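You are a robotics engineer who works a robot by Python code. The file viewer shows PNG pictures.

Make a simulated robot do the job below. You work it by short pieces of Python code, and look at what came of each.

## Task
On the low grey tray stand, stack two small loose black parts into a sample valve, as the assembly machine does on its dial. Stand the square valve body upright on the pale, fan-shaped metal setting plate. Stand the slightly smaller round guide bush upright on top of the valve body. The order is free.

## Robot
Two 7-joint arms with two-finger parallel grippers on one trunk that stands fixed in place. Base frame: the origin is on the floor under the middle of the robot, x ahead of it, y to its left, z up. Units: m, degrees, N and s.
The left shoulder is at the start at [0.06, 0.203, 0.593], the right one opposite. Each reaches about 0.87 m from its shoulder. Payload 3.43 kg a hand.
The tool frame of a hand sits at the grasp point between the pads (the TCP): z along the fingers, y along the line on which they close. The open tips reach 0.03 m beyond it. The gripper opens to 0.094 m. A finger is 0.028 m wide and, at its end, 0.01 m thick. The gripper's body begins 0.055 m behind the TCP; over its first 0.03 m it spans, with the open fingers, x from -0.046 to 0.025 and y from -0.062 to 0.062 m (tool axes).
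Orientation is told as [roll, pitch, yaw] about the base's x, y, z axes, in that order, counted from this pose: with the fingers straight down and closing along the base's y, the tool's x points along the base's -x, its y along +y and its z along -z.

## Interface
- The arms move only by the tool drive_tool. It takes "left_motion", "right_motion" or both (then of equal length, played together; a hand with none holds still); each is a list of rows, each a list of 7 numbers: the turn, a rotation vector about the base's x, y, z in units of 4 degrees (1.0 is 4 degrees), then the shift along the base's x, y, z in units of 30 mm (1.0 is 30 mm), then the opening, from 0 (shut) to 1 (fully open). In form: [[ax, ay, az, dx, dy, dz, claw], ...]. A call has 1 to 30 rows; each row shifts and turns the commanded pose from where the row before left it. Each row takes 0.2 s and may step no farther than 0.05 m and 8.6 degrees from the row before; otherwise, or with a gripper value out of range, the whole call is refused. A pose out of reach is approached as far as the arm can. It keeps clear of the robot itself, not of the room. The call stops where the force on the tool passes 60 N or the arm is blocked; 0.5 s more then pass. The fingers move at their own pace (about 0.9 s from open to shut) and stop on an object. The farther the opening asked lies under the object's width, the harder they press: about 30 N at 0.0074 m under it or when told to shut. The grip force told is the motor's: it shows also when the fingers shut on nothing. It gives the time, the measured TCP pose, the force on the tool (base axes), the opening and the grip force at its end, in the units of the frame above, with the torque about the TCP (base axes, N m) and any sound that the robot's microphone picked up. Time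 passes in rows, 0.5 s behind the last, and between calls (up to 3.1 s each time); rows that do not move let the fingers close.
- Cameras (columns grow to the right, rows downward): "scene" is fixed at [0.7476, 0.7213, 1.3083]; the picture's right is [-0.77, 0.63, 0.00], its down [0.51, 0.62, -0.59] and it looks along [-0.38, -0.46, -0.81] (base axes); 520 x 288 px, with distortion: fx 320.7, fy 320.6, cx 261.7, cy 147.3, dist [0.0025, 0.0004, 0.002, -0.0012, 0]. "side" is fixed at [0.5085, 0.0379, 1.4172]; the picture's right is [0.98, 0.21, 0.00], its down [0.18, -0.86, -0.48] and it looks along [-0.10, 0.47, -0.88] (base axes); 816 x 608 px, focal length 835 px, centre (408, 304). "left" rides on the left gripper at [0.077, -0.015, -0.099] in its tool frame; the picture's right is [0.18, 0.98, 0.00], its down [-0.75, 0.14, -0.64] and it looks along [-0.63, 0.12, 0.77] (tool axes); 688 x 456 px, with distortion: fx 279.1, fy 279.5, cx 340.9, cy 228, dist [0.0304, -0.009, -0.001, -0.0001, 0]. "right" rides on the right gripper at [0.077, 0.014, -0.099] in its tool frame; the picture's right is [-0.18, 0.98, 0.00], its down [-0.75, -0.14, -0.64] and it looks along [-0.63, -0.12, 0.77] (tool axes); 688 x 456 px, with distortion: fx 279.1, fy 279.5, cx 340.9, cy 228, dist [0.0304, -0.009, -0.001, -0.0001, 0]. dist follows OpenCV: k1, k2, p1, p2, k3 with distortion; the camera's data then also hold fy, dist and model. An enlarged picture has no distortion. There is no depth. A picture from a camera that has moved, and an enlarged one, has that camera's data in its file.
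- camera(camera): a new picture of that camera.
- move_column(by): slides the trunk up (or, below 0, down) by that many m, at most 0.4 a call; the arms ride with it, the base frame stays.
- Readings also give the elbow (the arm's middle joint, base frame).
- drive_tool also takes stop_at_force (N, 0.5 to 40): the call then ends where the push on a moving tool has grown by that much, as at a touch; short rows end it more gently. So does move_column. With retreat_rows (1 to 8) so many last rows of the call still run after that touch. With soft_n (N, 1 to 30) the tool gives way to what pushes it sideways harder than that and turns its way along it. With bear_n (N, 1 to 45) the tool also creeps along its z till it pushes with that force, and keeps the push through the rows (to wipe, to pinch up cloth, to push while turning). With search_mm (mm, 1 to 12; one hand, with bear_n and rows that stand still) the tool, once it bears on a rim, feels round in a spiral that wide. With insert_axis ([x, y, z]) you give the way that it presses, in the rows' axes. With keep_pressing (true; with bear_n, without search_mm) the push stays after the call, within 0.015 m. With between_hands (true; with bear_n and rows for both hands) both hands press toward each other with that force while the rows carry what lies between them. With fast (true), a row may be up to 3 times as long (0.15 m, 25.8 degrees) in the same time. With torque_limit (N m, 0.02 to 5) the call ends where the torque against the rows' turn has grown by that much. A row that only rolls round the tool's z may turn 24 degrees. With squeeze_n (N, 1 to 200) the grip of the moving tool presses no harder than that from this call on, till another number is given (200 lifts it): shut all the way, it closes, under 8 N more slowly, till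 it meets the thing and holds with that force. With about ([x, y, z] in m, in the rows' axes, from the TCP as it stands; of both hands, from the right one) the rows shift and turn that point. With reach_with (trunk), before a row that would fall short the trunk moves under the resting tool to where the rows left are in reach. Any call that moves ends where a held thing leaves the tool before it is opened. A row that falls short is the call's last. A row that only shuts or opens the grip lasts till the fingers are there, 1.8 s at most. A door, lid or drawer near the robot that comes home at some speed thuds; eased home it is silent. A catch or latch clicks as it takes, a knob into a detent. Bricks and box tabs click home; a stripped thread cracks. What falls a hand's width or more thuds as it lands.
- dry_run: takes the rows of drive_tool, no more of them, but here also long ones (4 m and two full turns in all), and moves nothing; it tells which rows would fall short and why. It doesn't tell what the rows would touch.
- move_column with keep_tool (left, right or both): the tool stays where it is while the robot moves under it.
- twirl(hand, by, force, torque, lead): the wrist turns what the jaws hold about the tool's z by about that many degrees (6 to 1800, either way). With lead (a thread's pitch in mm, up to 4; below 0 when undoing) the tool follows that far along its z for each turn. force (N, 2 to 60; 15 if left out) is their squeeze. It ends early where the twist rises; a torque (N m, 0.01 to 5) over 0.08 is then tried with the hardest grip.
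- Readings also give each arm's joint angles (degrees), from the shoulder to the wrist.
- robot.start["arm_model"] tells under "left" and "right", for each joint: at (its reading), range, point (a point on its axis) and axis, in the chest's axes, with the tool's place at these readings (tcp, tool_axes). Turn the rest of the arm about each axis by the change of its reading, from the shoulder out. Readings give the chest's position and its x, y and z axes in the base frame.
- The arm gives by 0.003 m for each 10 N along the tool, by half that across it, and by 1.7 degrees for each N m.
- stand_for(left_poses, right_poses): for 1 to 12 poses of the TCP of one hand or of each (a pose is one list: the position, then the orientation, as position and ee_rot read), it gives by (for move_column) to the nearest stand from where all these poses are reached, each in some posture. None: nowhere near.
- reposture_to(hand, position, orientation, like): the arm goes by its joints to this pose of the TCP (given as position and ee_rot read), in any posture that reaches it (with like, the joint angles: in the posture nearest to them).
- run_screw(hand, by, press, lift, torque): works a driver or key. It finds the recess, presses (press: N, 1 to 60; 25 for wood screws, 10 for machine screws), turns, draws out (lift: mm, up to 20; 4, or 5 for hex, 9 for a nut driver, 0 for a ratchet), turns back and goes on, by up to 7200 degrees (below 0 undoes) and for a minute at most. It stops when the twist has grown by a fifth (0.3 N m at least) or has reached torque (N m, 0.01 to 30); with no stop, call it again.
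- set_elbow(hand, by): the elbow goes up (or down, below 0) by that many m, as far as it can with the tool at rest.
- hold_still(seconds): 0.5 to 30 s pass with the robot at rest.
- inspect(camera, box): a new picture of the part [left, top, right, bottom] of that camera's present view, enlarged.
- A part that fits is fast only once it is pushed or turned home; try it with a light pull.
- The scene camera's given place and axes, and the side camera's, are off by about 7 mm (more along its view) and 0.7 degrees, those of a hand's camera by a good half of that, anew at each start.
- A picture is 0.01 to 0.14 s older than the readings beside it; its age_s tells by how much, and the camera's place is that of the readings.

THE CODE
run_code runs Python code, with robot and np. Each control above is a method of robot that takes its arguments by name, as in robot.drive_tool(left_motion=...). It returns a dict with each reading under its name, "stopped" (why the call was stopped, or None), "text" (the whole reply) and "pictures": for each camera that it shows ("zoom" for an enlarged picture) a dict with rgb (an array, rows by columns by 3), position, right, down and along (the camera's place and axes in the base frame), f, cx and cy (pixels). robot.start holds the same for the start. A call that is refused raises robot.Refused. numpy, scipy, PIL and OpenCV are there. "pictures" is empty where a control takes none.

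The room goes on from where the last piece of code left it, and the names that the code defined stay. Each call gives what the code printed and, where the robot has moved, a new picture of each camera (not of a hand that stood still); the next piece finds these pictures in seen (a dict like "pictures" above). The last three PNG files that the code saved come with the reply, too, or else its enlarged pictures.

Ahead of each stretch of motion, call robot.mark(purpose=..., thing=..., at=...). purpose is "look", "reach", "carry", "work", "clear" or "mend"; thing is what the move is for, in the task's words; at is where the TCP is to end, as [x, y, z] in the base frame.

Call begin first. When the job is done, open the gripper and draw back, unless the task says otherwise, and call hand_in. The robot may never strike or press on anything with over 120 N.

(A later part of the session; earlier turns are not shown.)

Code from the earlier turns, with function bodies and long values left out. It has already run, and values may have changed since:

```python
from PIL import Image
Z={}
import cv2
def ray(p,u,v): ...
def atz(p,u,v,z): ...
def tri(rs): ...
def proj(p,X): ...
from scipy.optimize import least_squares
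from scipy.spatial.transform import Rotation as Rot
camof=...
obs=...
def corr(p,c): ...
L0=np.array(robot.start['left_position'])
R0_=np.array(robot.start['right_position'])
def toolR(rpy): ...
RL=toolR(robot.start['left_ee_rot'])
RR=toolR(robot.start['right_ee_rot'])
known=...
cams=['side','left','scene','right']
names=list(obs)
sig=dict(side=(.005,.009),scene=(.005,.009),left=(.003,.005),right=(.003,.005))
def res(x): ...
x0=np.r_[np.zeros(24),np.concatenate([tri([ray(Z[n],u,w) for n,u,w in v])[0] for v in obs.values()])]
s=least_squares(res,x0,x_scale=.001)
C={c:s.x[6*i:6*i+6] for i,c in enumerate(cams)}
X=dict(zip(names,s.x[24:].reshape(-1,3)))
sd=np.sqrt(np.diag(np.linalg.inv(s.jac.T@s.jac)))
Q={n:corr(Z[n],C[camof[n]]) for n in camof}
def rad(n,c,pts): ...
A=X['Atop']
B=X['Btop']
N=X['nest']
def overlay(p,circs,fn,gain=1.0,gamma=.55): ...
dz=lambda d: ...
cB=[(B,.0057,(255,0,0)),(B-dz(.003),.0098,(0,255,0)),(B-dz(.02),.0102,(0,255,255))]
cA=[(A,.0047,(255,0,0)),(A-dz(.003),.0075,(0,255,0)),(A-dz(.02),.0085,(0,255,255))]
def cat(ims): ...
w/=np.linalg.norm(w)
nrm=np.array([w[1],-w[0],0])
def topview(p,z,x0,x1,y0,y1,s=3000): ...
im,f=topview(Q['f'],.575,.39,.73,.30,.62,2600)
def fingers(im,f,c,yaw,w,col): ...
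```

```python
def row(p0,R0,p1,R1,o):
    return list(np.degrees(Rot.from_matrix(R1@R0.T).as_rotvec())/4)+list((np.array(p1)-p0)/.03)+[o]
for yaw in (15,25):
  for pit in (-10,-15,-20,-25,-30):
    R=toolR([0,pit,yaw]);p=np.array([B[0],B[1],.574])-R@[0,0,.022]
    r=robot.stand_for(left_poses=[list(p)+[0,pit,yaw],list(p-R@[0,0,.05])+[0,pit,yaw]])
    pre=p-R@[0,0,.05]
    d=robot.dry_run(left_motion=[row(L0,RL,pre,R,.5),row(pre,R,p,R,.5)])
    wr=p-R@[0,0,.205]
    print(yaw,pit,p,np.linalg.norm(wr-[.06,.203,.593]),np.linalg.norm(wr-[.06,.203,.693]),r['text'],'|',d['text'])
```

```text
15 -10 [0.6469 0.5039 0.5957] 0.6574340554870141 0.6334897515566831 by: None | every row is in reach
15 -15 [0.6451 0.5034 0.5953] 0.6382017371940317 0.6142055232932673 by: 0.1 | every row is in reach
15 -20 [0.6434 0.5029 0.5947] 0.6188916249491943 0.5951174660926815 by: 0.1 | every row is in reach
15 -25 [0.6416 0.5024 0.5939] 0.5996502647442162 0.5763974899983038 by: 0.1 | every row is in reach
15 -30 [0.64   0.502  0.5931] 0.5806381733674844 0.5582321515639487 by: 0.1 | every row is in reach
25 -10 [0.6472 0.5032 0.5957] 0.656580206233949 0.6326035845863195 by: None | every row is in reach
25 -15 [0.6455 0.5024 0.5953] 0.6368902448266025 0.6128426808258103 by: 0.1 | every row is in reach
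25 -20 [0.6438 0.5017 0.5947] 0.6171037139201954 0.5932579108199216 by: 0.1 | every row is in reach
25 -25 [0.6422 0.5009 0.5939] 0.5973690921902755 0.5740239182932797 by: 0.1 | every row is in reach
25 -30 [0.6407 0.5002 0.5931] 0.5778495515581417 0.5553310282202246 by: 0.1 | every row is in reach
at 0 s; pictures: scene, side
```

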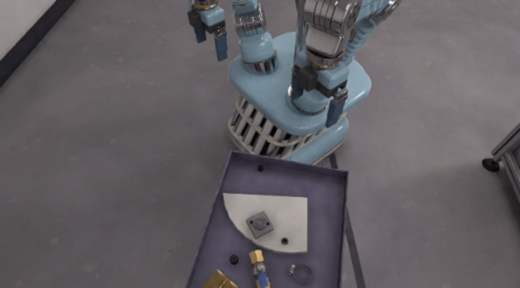

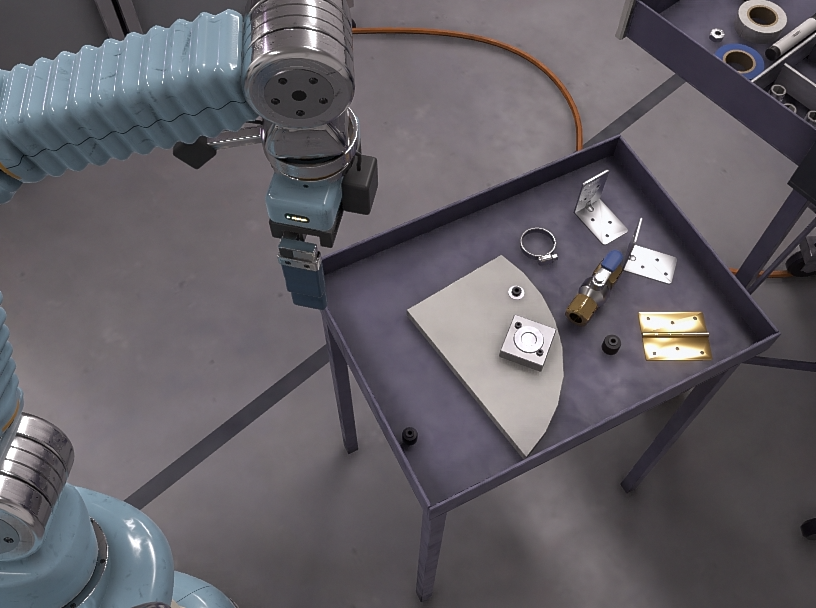

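```python
from scipy.spatial.transform import Slerp
S=dict(p=L0.copy(),R=RL.copy(),o=1.0)
def show(r):
    print({k:r[k] for k in ['stopped','clock','left_position','left_ee_rot','left_contact_force','left_ft_torque','left_gripper_width','left_grasp_force','left_joint angles'] if k in r})
def path(ctrl,R1,o1,n,ow=(0,1),rw=(0,1)):
    # Bezier path from the present pose through control points, eased in and out
    Pc=np.array([S['p']]+[np.array(c,float) for c in ctrl]);tt=np.linspace(0,1,400)
    from math import comb
    m=len(Pc)-1;Bz=sum(comb(m,i)*(tt**i*(1-tt)**(m-i))[:,None]*Pc[i] for i in range(m+1))
    sl=np.r_[0,np.cumsum(np.linalg.norm(np.diff(Bz,axis=0),axis=1))];sl/=max(sl[-1],1e-9)
    sp=Slerp([0,1],Rot.from_matrix([S['R'],R1]));rows=[];p0,R0=S['p'],S['R'];ps=[]
    for k in range(1,n+1):
        t=k/n;e=.25*t+.75*(3*t*t-2*t**3)
        p=np.array([np.interp(e,sl,Bz[:,j]) for j in range(3)])
        R=sp(np.clip((e-rw[0])/(rw[1]-rw[0]),0,1)).as_matrix()
        o=S['o']+(o1-S['o'])*np.clip((e-ow[0])/(ow[1]-ow[0]),0,1)
        rows.append([float(v) for v in row(p0,R0,p,R,o)]);p0,R0=p,R;ps.append(p)
    return rows,np.array(ps)
def drive(rows,**kw):
    r=robot.drive_tool(left_motion=rows,**kw)
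    S.update(p=np.array(r['left_position']),R=toolR(r['left_ee_rot']),o=rows[-1][6]);show(r);return r
def zoom(cam,Xp,half,name):
    p=robot.camera(camera=cam)['pictures'][cam];u,v=proj(corr(p,C[cam]),Xp);h,w=p['rgb'].shape[:2]
    b=[int(max(0,u-half*w/h)),int(max(0,v-half)),int(min(w,u+half*w/h)),int(min(h,v+half))]
    Z[name]=robot.inspect(camera=cam,box=b)['pictures']['zoom'];camof[name]=cam;Q[name]=corr(Z[name],C[cam])
    print(name,'expected at',proj(Q[name],Xp),'f',Z[name]['f'])
RB=toolR([0,-15,20]);floor=.5643
def tcp_for(c,zt,R,off=0):  # fingertip edge at height zt on the axis c; part lies off along tool x
    return np.array([c[0],c[1],zt])-R@[off,0,.03]
gB=tcp_for(B,floor+.005,RB,.002);preB=gB-RB@[0,0,.045]
rows,ps=path([preB-RB@[0,0,.09]-[.03,0.01,0],preB],RB,.47,13)
print(gB,preB,np.abs(rows).max(0),robot.dry_run(left_motion=rows)['text'])
robot.mark(purpose='reach',thing='valve body',at=list(map(float,gB)))
r=drive(rows)
zoom('left',B,60,'lb2');zoom('side',B+[0,0,.02],55,'sb2');zoom('left',N,70,'ln2')
```

```text
[0.6451 0.5029 0.5988] [0.6342 0.4989 0.6423] [0.074  0.3911 0.5283 1.0173 0.2859 0.6602 0.9831] every row is in reach
{'stopped': None, 'clock': 3.9, 'left_position': [0.6355, 0.4983, 0.6432], 'left_ee_rot': [0.0, -15.0, 20.2], 'left_contact_force': [-0.3, 0.9, -0.4], 'left_ft_torque': [-0.01, 0.0, -0.02], 'left_gripper_width': 0.0437, 'left_grasp_force': 0.1, 'left_joint angles': [17.0, 38.9, -3.2, 41.9, -16.7, 77.2, -0.8]}
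lb2 expected at [344.6365 226.2346] f 1061.9
sb2 expected at [409.738  307.5184] f 4605.1
ln2 expected at [ 345.7153 -204.078 ] f 932.0
at 4 s; pictures: scene, left, side, 050_zoom.png, 052_zoom.png, 054_zoom.png
```

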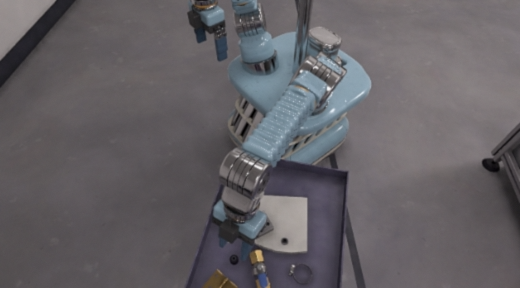

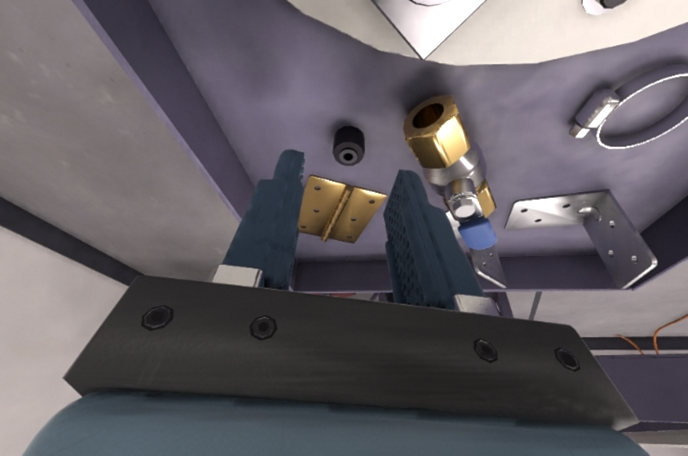

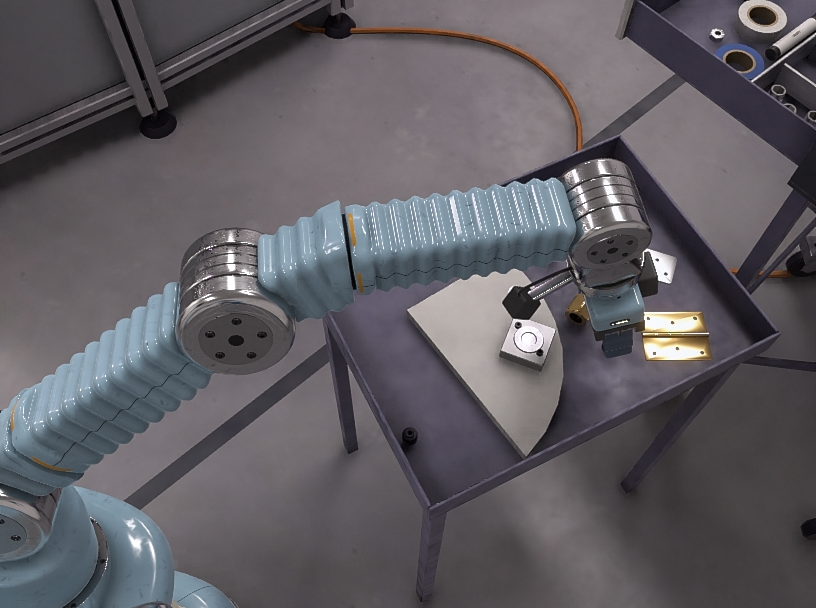

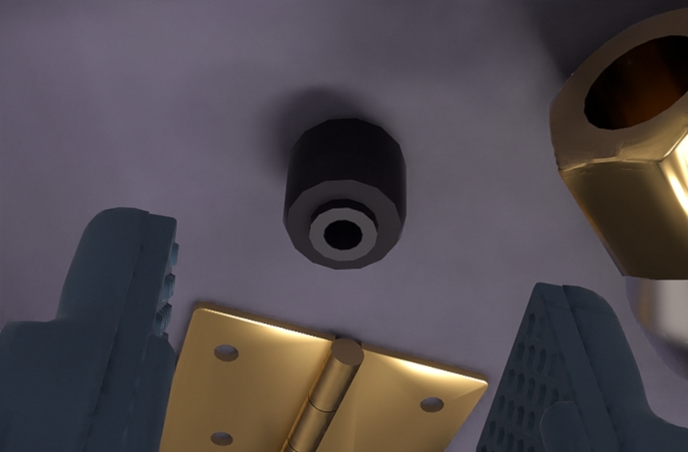

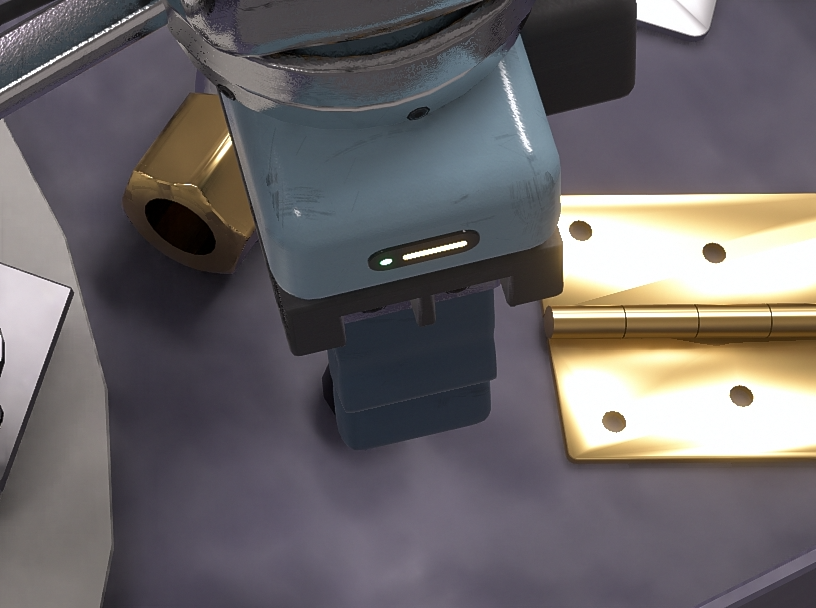

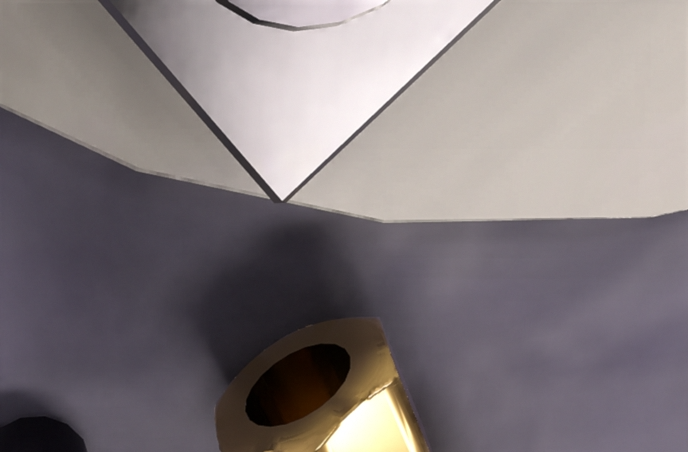

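```python
obs['Btop'].append(('lb2',343,234.5))
obs['h1']=[('lb2',226.5,353),('sb2',614,421),('lb',264,447)]
obs['h2']=[('lb2',431.5,404.5),('sb2',580.5,230),('lb',611,441)]
obs['h3']=[('lb2',221,439),('sb2',741.5,396)]
obs['nc3']=[('ln2',282,201),('sb2',71,289),('c',545,314),('lc',295,375)]
p,R=S['p'],S['R'];hw=.0437/2
known+=[('sb2',p+R@[0,-hw-.008,.029],420,435,.0015),('lb2',p+R@[.013,-hw,.03],176,219,.001),('lb2',p+R@[.013,hw,.03],537,283,.001)]
def refit():
    global names,C,X,Q
    names=list(obs)
    x0=np.r_[np.concatenate([C[c] for c in cams]),np.concatenate([tri([ray(corr(Z[n],C[camof[n]]),u,w) for n,u,w in v])[0] for v in obs.values()])]
    s=least_squares(res,x0,x_scale=.001,loss='soft_l1',f_scale=2)
    C={c:s.x[6*i:6*i+6] for i,c in enumerate(cams)};X=dict(zip(names,s.x[24:].reshape(-1,3)))
    sd=np.sqrt(np.diag(np.linalg.inv(s.jac.T@s.jac)));Q={n:corr(Z[n],C[camof[n]]) for n in camof}
    print(s.cost,C)
    for i,k in enumerate(names):print(k,X[k],sd[24+3*i:27+3*i])
    print(np.round(s.fun,1))
refit();B=X['Btop']
cB=[(B,.0054,(255,0,0)),(B-dz(.0022),.0093,(0,255,0)),(B-dz(.016),.0095,(0,255,255))]
Image.fromarray(cat([overlay(Q['b'],cB,None),overlay(Q['lb2'],cB,None)])).save('oB.png')
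```

```text
16.318529267004504 {'side': array([ 0.0001, -0.0082,  0.0022,  0.0023,  0.0069, -0.0042]), 'left': array([-0.0025, -0.001 ,  0.0101, -0.0059, -0.0028,  0.0011]), 'scene': array([-0.0013, -0.0022,  0.0011, -0.0009, -0.0001, -0.0062]), 'right': array([-0.0006, -0.0004,  0.0013,  0.0007,  0.0033, -0.0038])}
Atop [0.4508 0.3511 0.5819] [0.0006 0.0006 0.0011]
Btop [0.6513 0.5053 0.5823] [0.0008 0.0006 0.0011]
nest [0.5575 0.481  0.594 ] [0.0007 0.0006 0.0011]
scr1 [0.5434 0.4953 0.5969] [0.0007 0.0006 0.0011]
scr2 [0.5717 0.4669 0.597 ] [0.0007 0.0006 0.0011]
scr3 [0.5358 0.5466 0.5837] [0.0007 0.0007 0.0012]
pl1 [0.4163 0.4979 0.5757] [0.0007 0.0008 0.0013]
pl2 [0.5744 0.3528 0.5756] [0.0009 0.0007 0.0013]
pl3 [0.511  0.5952 0.5756] [0.001  0.0011 0.0013]
tc1 [0.4871 0.2711 0.5994] [0.0008 0.0007 0.0012]
tc2 [0.2916 0.5168 0.5994] [0.0006 0.001  0.0013]
h1 [0.7009 0.5077 0.5674] [0.001  0.0006 0.0012]
h2 [0.691  0.5511 0.5676] [0.001  0.0008 0.0012]
h3 [0.7262 0.519  0.5676] [0.0011 0.0007 0.0012]
nc3 [0.5856 0.5007 0.5922] [0.0006 0.0006 0.0011]
[ 0.  -1.6  0.3  0.3  0.8 -0.5 -0.8 -0.3  2.  -1.2 -0.6  0.2 -0.3 -0.4
  0.1 -0.1 -0.  -0.7 -0.2 -0.1  0.3  0.1  0.7 -0.8  0.1 -0.6 -0.3 -0.2
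 -0.5  0.4  0.2 -0.1 -0.2 -0.4 -0.1 -0.3  0.1  0.2 -0.5  1.   0.4  0.5
  0.4  0.1 -0.2  0.4  0.3  0.2 -0.2 -0.1 -0.1  0.4  0.2  0.2  0.2 -0.1
 -0.1  0.2  0.1  0.1  0.1 -0.  -0.6  0.2  0.1  0.1 -0.3  0.4  0.9  0.9
  0.2  0.1  0.5 -0.5 -0.6  0.  -0.2 -0.3 -0.3 -0.   0.  -0.8  0.5 -0.1
 -0.5  0.4 -0.2  0.   0.9  0.  -0.2 -0.2 -0.  -0.   0.2  0.2  0.2 -0.
  0.2 -0.3 -0.3 -0.1 -0.1 -0.1  0.  -0.2  0.  -0.1  0.1  0.2  0.  -0.1
 -0.   0.  -0.4 -1.  -0.2 -0.9 -0.3 -0.8 -0.5  0.4  0.1  0.6  0.3 -0.7
 -1.1  0.  -0.6 -0.8 -0.2 -1.4  1.8  0.5 -1.3 -0.4  0.   0.  -0.  -0. ]
at 4 s; pictures: oB.png
```

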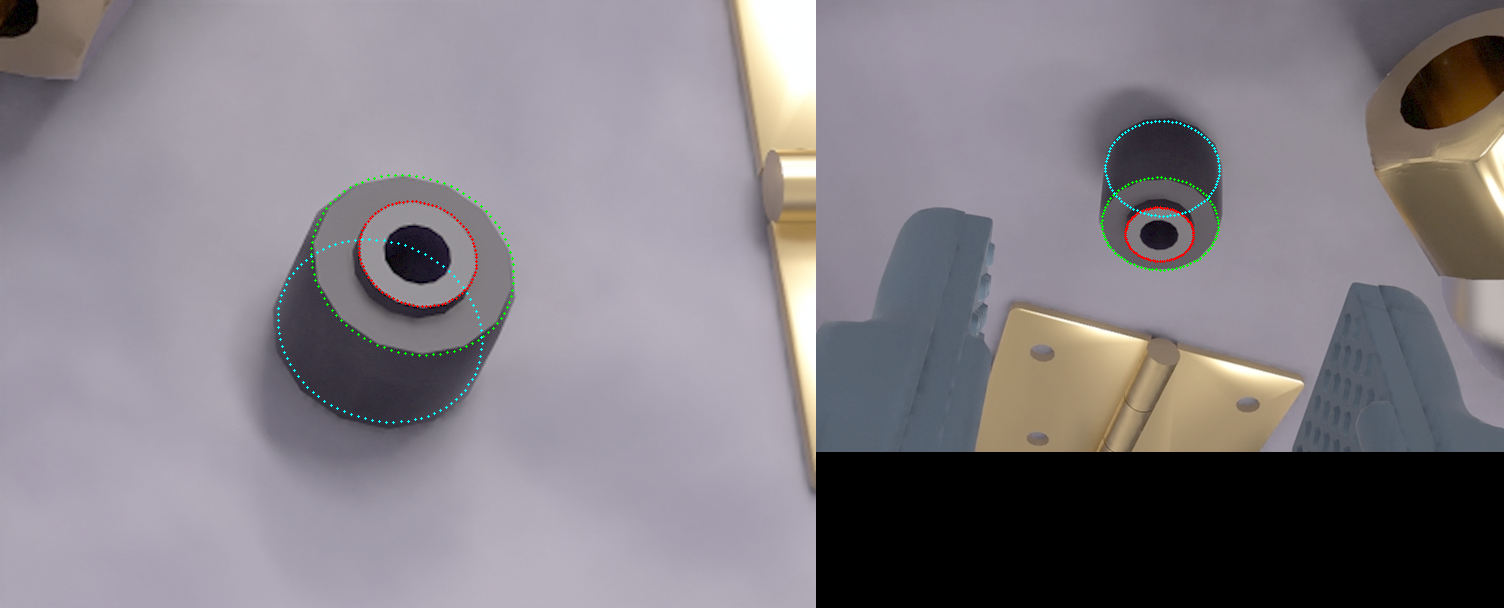

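```python
floor=.5657
gB=tcp_for(B,floor+.005,RB,.002)
robot.mark(purpose='reach',thing='valve body',at=list(map(float,gB)))
rows,ps=path([gB],RB,.42,6)
r=drive(rows,stop_at_force=5)
print(gB,r['text'][:200])
if not r['stopped']:
    r=drive([[0,0,0,0,0,0,0]],squeeze_n=15)
    zoom('left',B,60,'lb3');zoom('side',B,45,'sb3')
```

```text
{'stopped': None, 'clock': 6.2, 'left_position': [0.6444, 0.5015, 0.6006], 'left_ee_rot': [-0.1, -14.8, 20.2], 'left_contact_force': [0.3, -0.4, 0.0], 'left_ft_torque': [0.01, -0.02, 0.01], 'left_gripper_width': 0.0413, 'left_grasp_force': 0.2, 'left_joint angles': [18.4, 41.0, -3.3, 45.2, -16.4, 71.7, -0.7]}
[0.6458 0.5033 0.6002] clock: 6.2
left_position: [0.6444, 0.5015, 0.6006]
left_ee_rot: [-0.1, -14.8, 20.2]
left_contact_force: [0.3, -0.4, 0.0]
left_ft_torque: [0.01, -0.02, 0.01]
left_gripper_width: 0.0413
left_grasp_force
{'stopped': None, 'clock': 7.9, 'left_position': [0.6437, 0.5032, 0.6008], 'left_ee_rot': [-0.1, -14.8, 19.8], 'left_contact_force': [0.1, 0.4, 1.3], 'left_ft_torque': [0.02, 0.0, 0.02], 'left_gripper_width': 0.019, 'left_grasp_force': 14.5, 'left_joint angles': [18.5, 41.0, -3.2, 44.9, -16.3, 71.9, -1.3]}
lb3 expected at [345.2323 227.5032] f 1056.8
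sb3 expected at [413.3214 309.741 ] f 5632.6
at 8 s; pictures: scene, left, side, 059_zoom.png, 061_zoom.png
```

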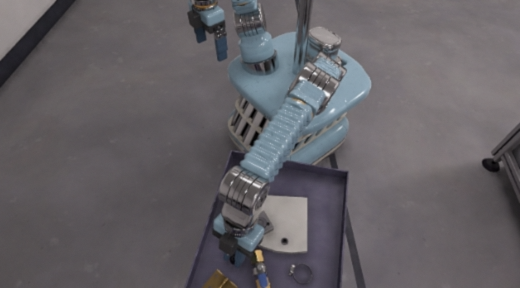

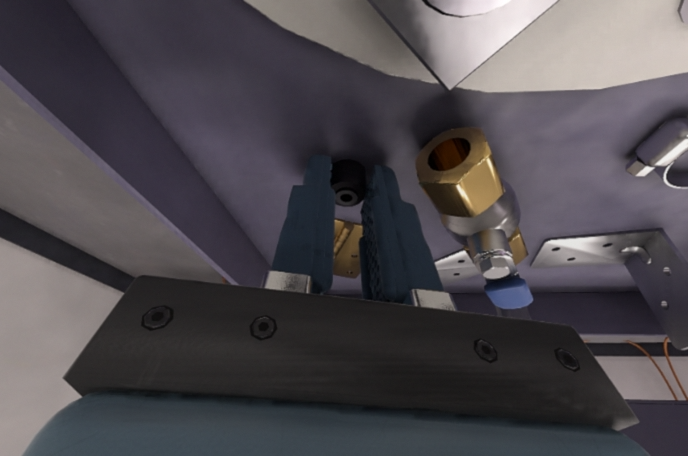

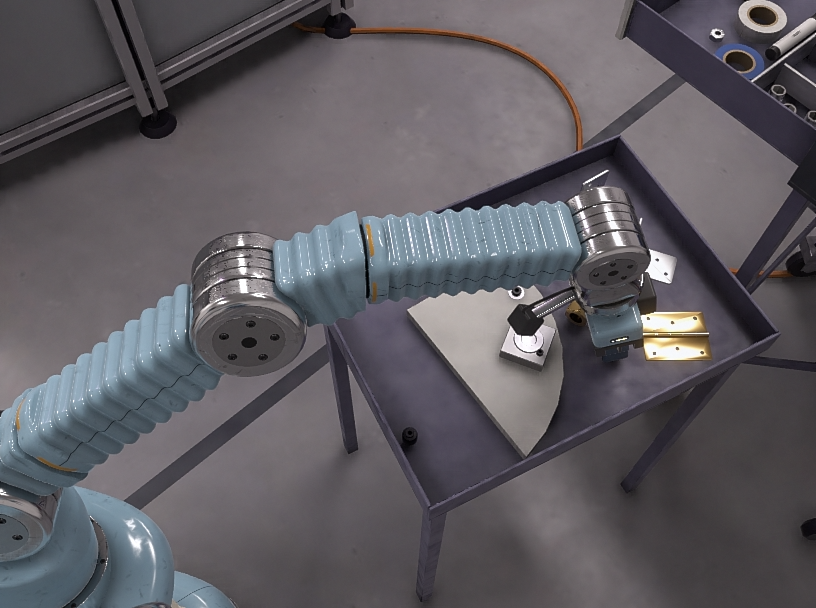

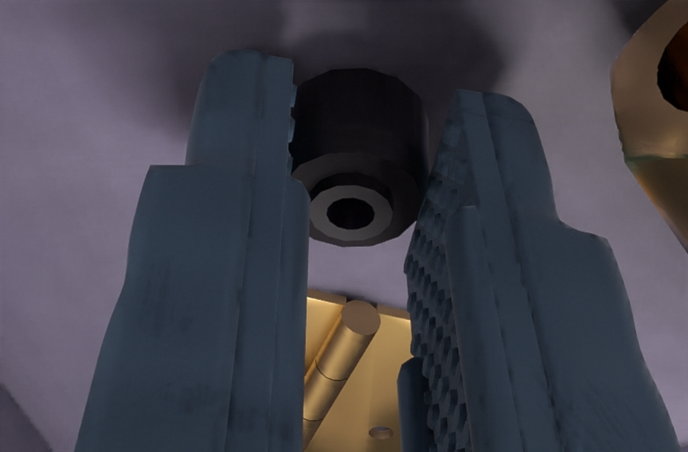

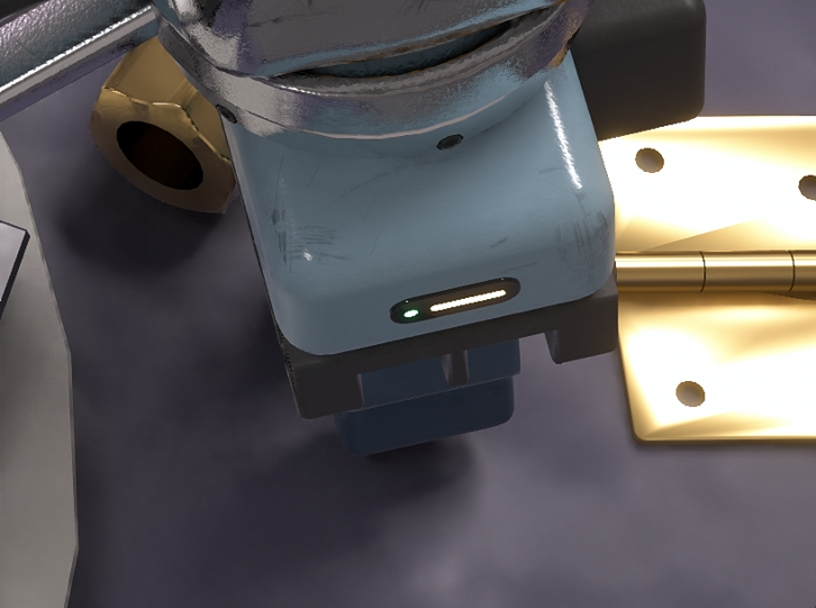

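```python
grip_p=S['p'].copy();T=np.array([.484,.492])
putB=grip_p+[T[0]-B[0],T[1]-B[1],.0099]
rows,ps=path([grip_p+dz(.095),putB+dz(.085),putB+dz(.007)],S['R'],0,13)
print(np.c_[ps-grip_p+[B[0],B[1],floor]]);d=robot.dry_run(left_motion=rows);print(d['text'])
assert 'every row' in d['text']
robot.mark(purpose='carry',thing='valve body',at=list(map(float,putB)))
r=drive(rows)
if not r['stopped']:
    r=drive([[0,0,0,0,0,-.0015/.03,0]]*8,stop_at_force=2.5)
    zoom('left',[T[0],T[1],.592],60,'lb4');zoom('side',[T[0],T[1],.592],45,'sb4')
print(putB)
```

```text
[[0.6509 0.5053 0.5732]
 [0.6485 0.5051 0.5859]
 [0.6414 0.5046 0.6016]
 [0.628  0.5035 0.6171]
 [0.6085 0.5019 0.6294]
 [0.5852 0.5001 0.6368]
 [0.5604 0.4981 0.6392]
 [0.5362 0.4962 0.6364]
 [0.5145 0.4944 0.6287]
 [0.4979 0.4931 0.6166]
 [0.4881 0.4923 0.6025]
 [0.4845 0.492  0.5901]
 [0.484  0.492  0.5826]]
every row is in reach
{'stopped': None, 'clock': 10.9, 'left_position': [0.4767, 0.4884, 0.6184], 'left_ee_rot': [0.0, -14.7, 19.8], 'left_contact_force': [1.0, -0.1, 0.0], 'left_ft_torque': [-0.01, -0.01, 0.0], 'left_gripper_width': 0.019, 'left_grasp_force': 14.4, 'left_joint angles': [20.0, 8.5, -6.2, 93.6, -17.8, 55.0, -1.5]}
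{'stopped': "stopped in row 5 (left hand): the force on the tool changed by as much as was asked; the commanded pose now lies on the row's line, as far along as the tool got", 'clock': 12.5, 'left_position': [0.4759, 0.489, 0.6126], 'left_ee_rot': [0.1, -14.8, 19.7], 'left_contact_force': [-0.2, -0.5, 0.3], 'left_ft_torque': [0.03, -0.01, 0.0], 'left_gripper_width': 0.019, 'left_grasp_force': 14.7, 'left_joint angles': [20.0, 8.9, -6.3, 93.8, -17.8, 54.3, -1.4]}
lb4 expected at [346.1097 228.5253] f 1056.8
sb4 expected at [411.0898 304.0496] f 5632.6
[0.4764 0.4899 0.6107]
at 12 s; pictures: scene, left, side, 067_zoom.png, 069_zoom.png
```

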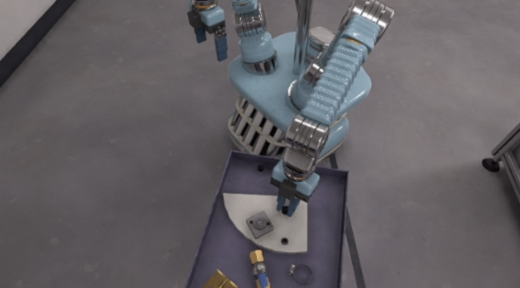

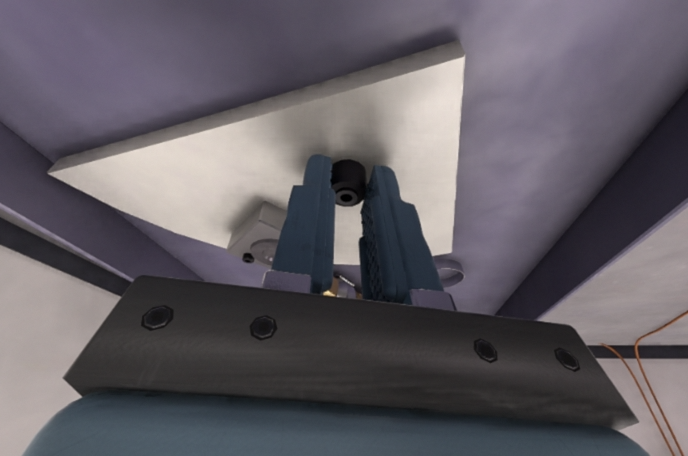

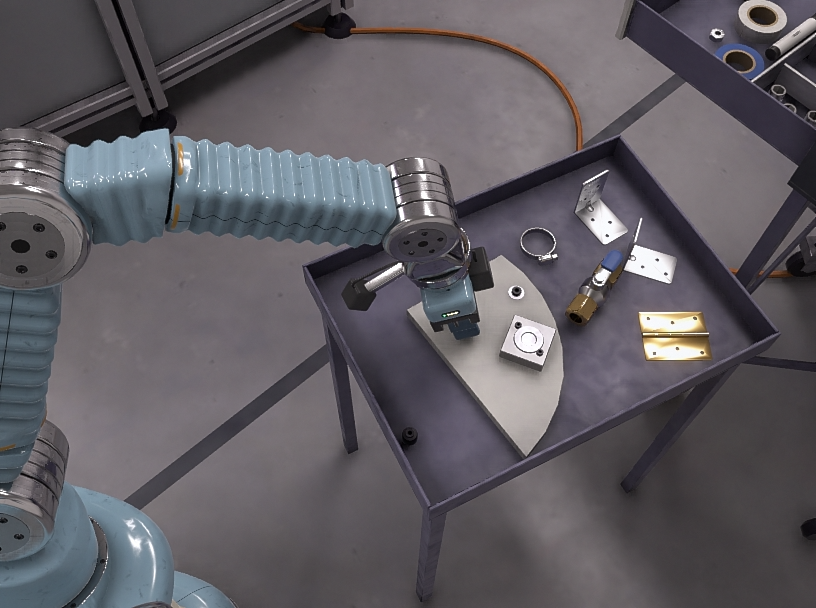

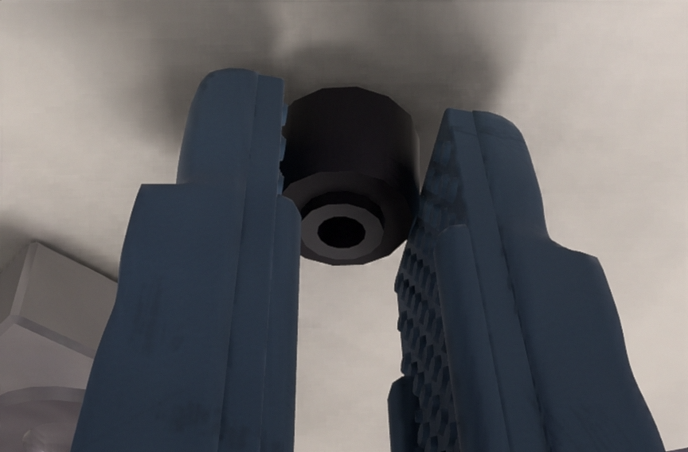

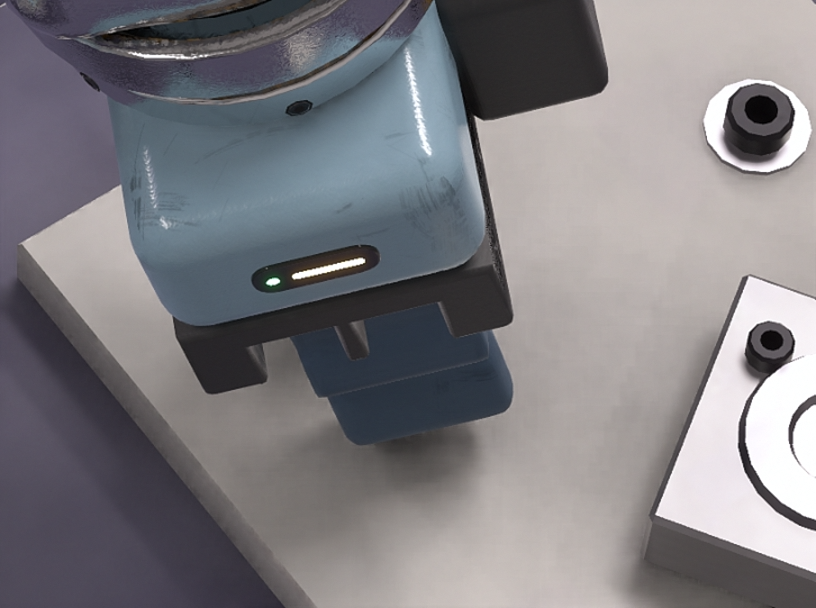

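```python
top=atz(Q['sb4'],19,245,.5757)
th=min(np.arange(.005,.02,.0001),key=lambda t:np.linalg.norm(proj(Q['sb4'],top-dz(t))-[18,277]));print('plate thickness',th)
assert abs(th-.0118)<.0012
A=X['Atop'];floor=.5652
RA=toolR([0,0,38.5]);gA=tcp_for(A,floor+.004,RA,.003);preA=gA+dz(.045)
print(gA,(gA-X['tc1'])@nrm)
robot.mark(purpose='clear',thing='valve body',at=list(map(float,S['p']+dz(.03))))
r=drive([[0,0,0,0,0,0,.42]])
zoom('left',[T[0],T[1],.592],60,'lb5')
rows,ps=path([S['p']+dz(.075),preA+dz(.035),preA],RA,.42,11,rw=(.15,1))
print(ps);d=robot.dry_run(left_motion=rows);print(d['text']);assert 'every row' in d['text']
robot.mark(purpose='reach',thing='guide bush',at=list(map(float,gA)))
r=drive(rows)
zoom('left',A,60,'la2');zoom('side',A+dz(.02),40,'sa2');zoom('side',[T[0],T[1],.592],25,'sb5')
```

```text
plate thickness 0.011500000000000017
[0.4531 0.3529 0.5992] 0.02434272016049326
{'stopped': None, 'clock': 13.0, 'left_position': [0.4758, 0.4889, 0.6126], 'left_ee_rot': [-0.1, -14.6, 19.8], 'left_contact_force': [-0.1, 0.0, -0.3], 'left_ft_torque': [-0.01, -0.02, 0.03], 'left_gripper_width': 0.0391, 'left_grasp_force': 0.0, 'left_joint angles': [20.0, 8.9, -6.3, 93.8, -17.8, 54.4, -1.4]}
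lb5 expected at [344.9826 226.4445] f 1056.8
[[0.4757 0.4885 0.6198]
 [0.4752 0.4854 0.632 ]
 [0.4737 0.4766 0.6461]
 [0.4712 0.4611 0.6582]
 [0.4679 0.4413 0.6661]
 [0.4642 0.4196 0.6698]
 [0.4607 0.3983 0.6696]
 [0.4575 0.379  0.6661]
 [0.4549 0.3637 0.6597]
 [0.4534 0.3548 0.651 ]
 [0.4531 0.3529 0.6442]]
every row is in reach
{'stopped': None, 'clock': 15.7, 'left_position': [0.4521, 0.353, 0.6435], 'left_ee_rot': [0.2, -0.3, 38.5], 'left_contact_force': [0.0, 0.1, 0.2], 'left_ft_torque': [-0.02, 0.01, 0.0], 'left_gripper_width': 0.0391, 'left_grasp_force': 0.1, 'left_joint angles': [6.7, 7.1, -0.7, 97.0, -21.1, 74.1, 36.6]}
la2 expected at [344.4991 227.3265] f 1063.3
sa2 expected at [412.2708 310.5103] f 6347.8
sb5 expected at [413.5699 304.1679] f 10156.4
at 16 s; pictures: scene, left, side, 077_zoom.png, 079_zoom.png, 081_zoom.png
```

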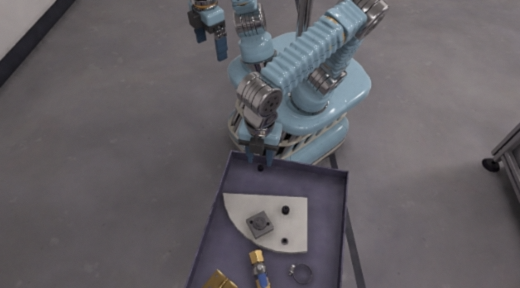

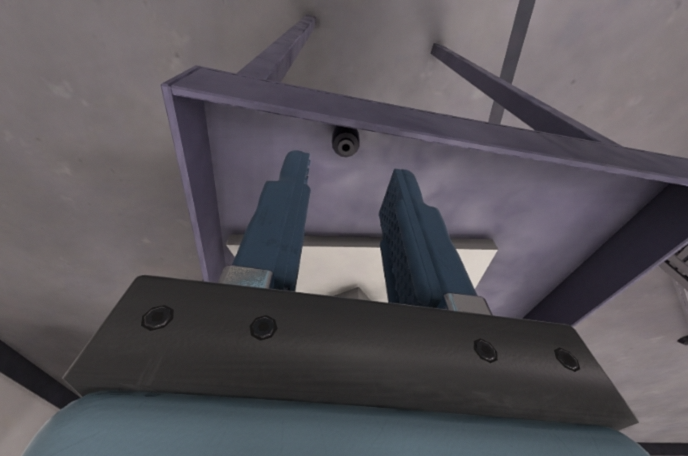

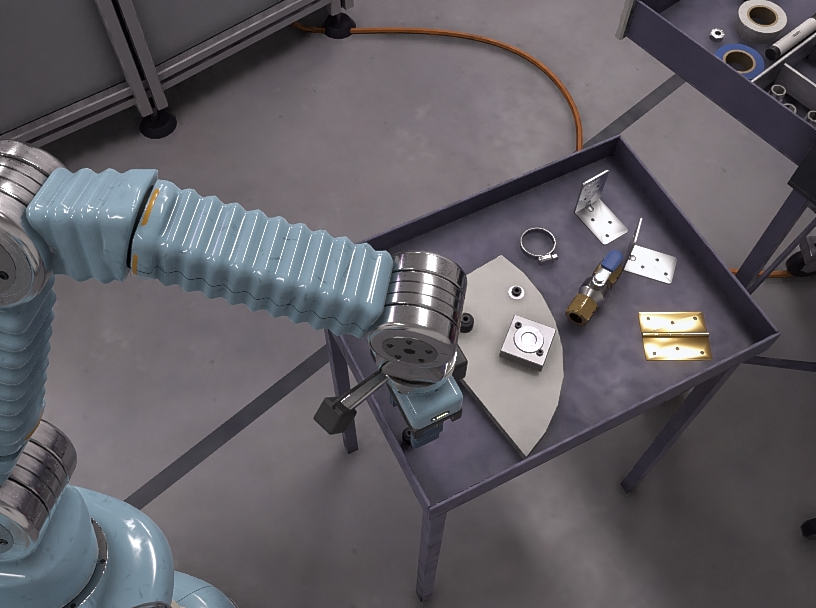

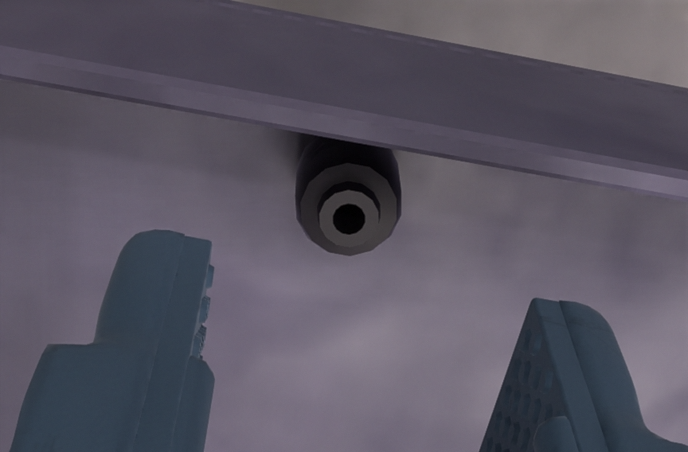

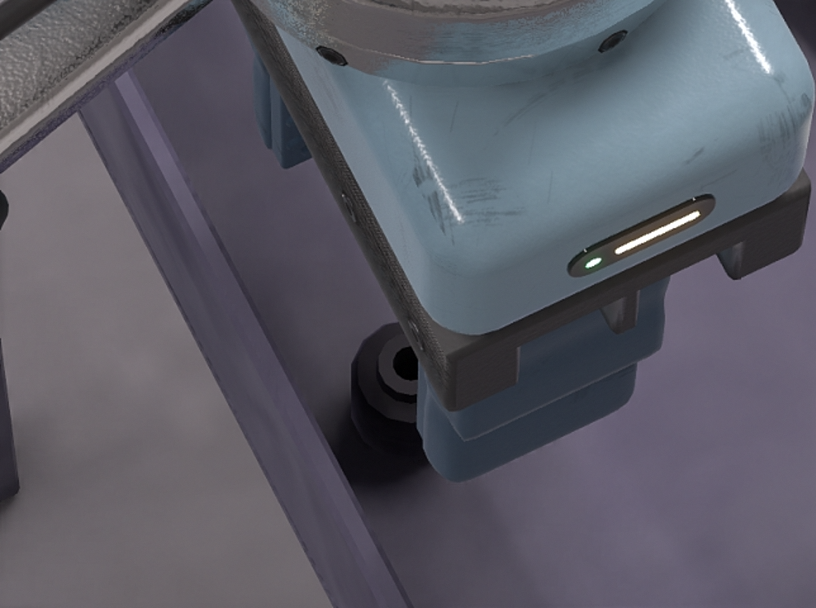

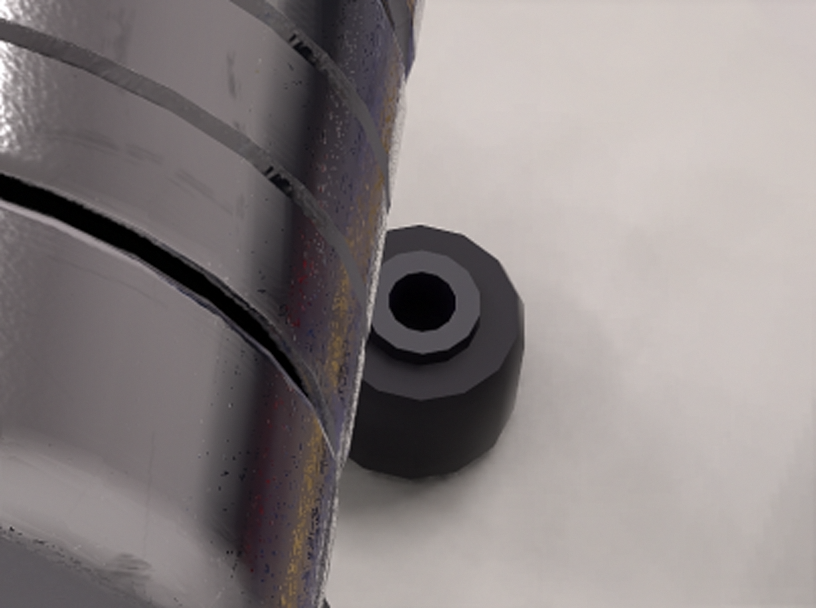

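```python
zoom('scene',[T[0],T[1],.592],14,'cb5')
Z['lw']=seen['left'];camof['lw']='left';Q['lw']=corr(Z['lw'],C['left'])
for k in ('pl1','pl2','tc1'): print(k,proj(Q['lw'],X[k]))
for u,v in [(0,78),(344,140),(686,199)]:
    q=atz(Q['la2'],u,v,.5994);print('inner rim in tool axes',S['R'].T@(q-S['p']))
for u,v in [(130,72),(412,606)]:
    q=atz(Q['sa2'],u,v,.5994);print('side: inner rim in tool axes',S['R'].T@(q-S['p']))
print(atz(Q['la2'],348.5,218.5,A[2]),A,tri([ray(Q['la2'],348.5,218.5),ray(Q['a'],406,277),ray(Q['sc3'],329,172.5)]))
Image.fromarray(overlay(Q['lb5'],[],None)).save('lb5.png');Image.fromarray(overlay(Q['cb5'],[],None)).save('cb5.png')
```

```text
cb5 expected at [265.089  153.0981] f 3274.4
pl1 [497.0625 249.6462]
pl2 [226.2876 245.066 ]
tc1 [164.3282  88.0357]
inner rim in tool axes [ 0.022  -0.048   0.0438]
inner rim in tool axes [ 0.0221 -0.0049  0.044 ]
inner rim in tool axes [0.0226 0.0412 0.0441]
side: inner rim in tool axes [0.0216 0.0489 0.0442]
side: inner rim in tool axes [ 0.0207 -0.0373  0.0439]
[0.4494 0.3504 0.5819] [0.4508 0.3511 0.5819] (array([0.4502, 0.3509, 0.5811]), [0.0005, 0.0006, 0.0002])
at 16 s; pictures: lb5.png, cb5.png
```

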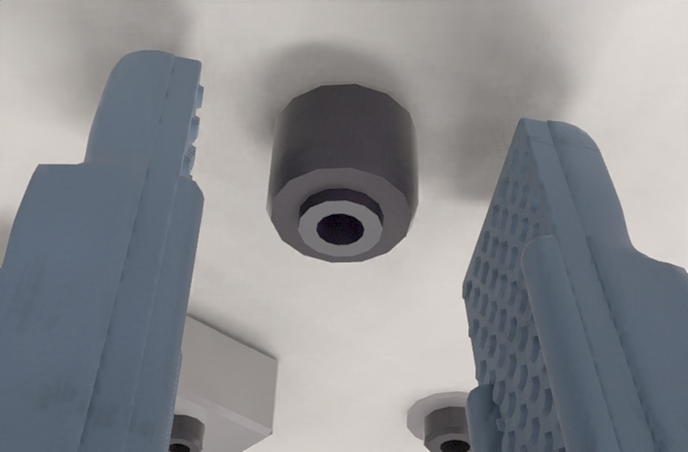

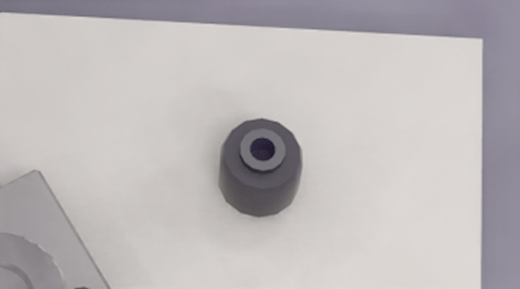

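```python
obs['Atop'].append(('la2',348.5,218.5))
obs['B2']=[('sb5',422,301.5),('lb5',340,229),('cb5',262.5,149.5)]
obs['pl1']+=[('cb5',483,39),('sb4',19,245)]
refit();A=X['Atop']
floor=X['pl1'][2]-.0115;print('floor',floor)
gA=tcp_for(A,floor+.004,RA,.0025);print(gA)
assert .597<gA[2]<.601
robot.mark(purpose='reach',thing='guide bush',at=list(map(float,gA)))
rows,ps=path([gA],RA,.36,6)
r=drive(rows,stop_at_force=5)
if not r['stopped']:
    zoom('left',A,50,'la3o')
    r=drive([[0,0,0,0,0,0,0]],squeeze_n=15)
    zoom('left',A,50,'la3');zoom('scene',A,14,'ca3')
```

```text
24.801101706074373 {'side': array([ 0.0001, -0.0081, -0.0007,  0.0018,  0.0059, -0.0043]), 'left': array([-0.0032, -0.0005,  0.0086, -0.0041, -0.0026,  0.003 ]), 'scene': array([-0.0009, -0.0026,  0.0017, -0.0007, -0.0007, -0.0051]), 'right': array([-0.0013, -0.0007,  0.0014,  0.0005,  0.003 , -0.0036])}
Atop [0.4501 0.3501 0.5814] [0.0004 0.0005 0.0009]
Btop [0.6512 0.5046 0.5824] [0.0007 0.0005 0.001 ]
nest [0.5572 0.4803 0.5942] [0.0006 0.0006 0.001 ]
scr1 [0.5431 0.4946 0.5971] [0.0006 0.0006 0.0009]
scr2 [0.5714 0.4661 0.5971] [0.0006 0.0005 0.0009]
scr3 [0.5354 0.5459 0.584 ] [0.0007 0.0006 0.001 ]
pl1 [0.4154 0.4972 0.5758] [0.0006 0.0006 0.001 ]
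pl2 [0.574  0.3517 0.5757] [0.0007 0.0007 0.001 ]
pl3 [0.5107 0.5945 0.5757] [0.0009 0.001  0.001 ]
tc1 [0.4867 0.2702 0.5993] [0.0006 0.0007 0.0011]
tc2 [0.2907 0.5169 0.5993] [0.0006 0.0008 0.0011]
h1 [0.7008 0.5069 0.5674] [0.0009 0.0006 0.0011]
h2 [0.6908 0.5503 0.5678] [0.0009 0.0007 0.0011]
h3 [0.7261 0.5181 0.568 ] [0.001  0.0006 0.0011]
nc3 [0.5851 0.4999 0.5925] [0.0006 0.0006 0.001 ]
B2 [0.4841 0.4907 0.5932] [0.0006 0.0005 0.0007]
[ 0.  -1.6 -0.1  0.2  0.7 -0.5 -1.1 -0.2  1.7 -0.8 -0.5  0.6 -0.2 -0.5
  0.2 -0.1 -0.1 -0.6 -0.4 -0.2  0.3  0.1  0.6 -0.7 -0.1 -0.3 -0.2 -1.5
 -0.3  0.1 -0.8  1.5  0.3 -0.1 -0.1  0.1 -0.2 -0.3  0.2 -0.2 -0.3  0.8
  0.4  0.4  0.4  0.   0.1  0.2  0.2 -0.  -0.1 -0.2 -0.   0.3  0.2  0.1
  0.2 -0.2  0.2 -0.1 -0.1 -0.1  0.4 -0.1 -0.7  0.  -0.3 -0.6  0.2 -0.1
 -0.6  0.5  0.2 -0.4  0.7  0.7  0.1 -0.1  0.6 -0.3 -0.5  0.2  0.1 -0.2
 -0.1 -0.1  0.1 -1.2  0.4 -0.2 -0.5  0.2 -0.3  0.1  1.6 -0.   0.  -0.8
  0.   0.2  0.3  0.7  0.2 -0.6  0.2 -0.3 -0.1  0.4 -0.  -0.   0.  -0.1
 -0.4 -0.  -0.1 -0.2 -0.2 -0.5  0.2 -0.1 -0.4  1.3  0.4  0.5 -0.   0.2
  0.2 -1.2 -0.1 -0.7 -0.4 -0.5 -0.6  0.8  1.5  1.   1.6 -0.6 -1.  -0.
 -0.3 -1.  -0.1 -1.8  2.7  0.7 -0.8 -0.3  0.2  0.  -0.   0. ]
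floor 0.5642550523379157
[0.4521 0.3516 0.5983]
{'stopped': None, 'clock': 18.1, 'left_position': [0.4525, 0.3511, 0.6004], 'left_ee_rot': [0.3, -0.1, 38.6], 'left_contact_force': [0.4, 0.3, -0.1], 'left_ft_torque': [0.02, -0.01, 0.02], 'left_gripper_width': 0.0328, 'left_grasp_force': 0.0, 'left_joint angles': [7.8, 8.9, -1.7, 102.5, -21.7, 66.7, 37.4]}
la3o expected at [346.2487 227.8196] f 1268.6
{'stopped': None, 'clock': 19.3, 'left_position': [0.453, 0.3512, 0.6008], 'left_ee_rot': [0.3, 0.2, 38.5], 'left_contact_force': [0.1, -0.3, 3.0], 'left_ft_torque': [0.02, -0.01, 0.01], 'left_gripper_width': 0.0159, 'left_grasp_force': 14.8, 'left_joint angles': [7.8, 9.0, -1.7, 102.2, -21.4, 67.0, 37.2]}
la3 expected at [345.1855 226.25  ] f 1268.6
ca3 expected at [263.2197 153.806 ] f 3309.9
at 19 s; pictures: scene, left, side, 087_zoom.png, 090_zoom.png, 092_zoom.png
```

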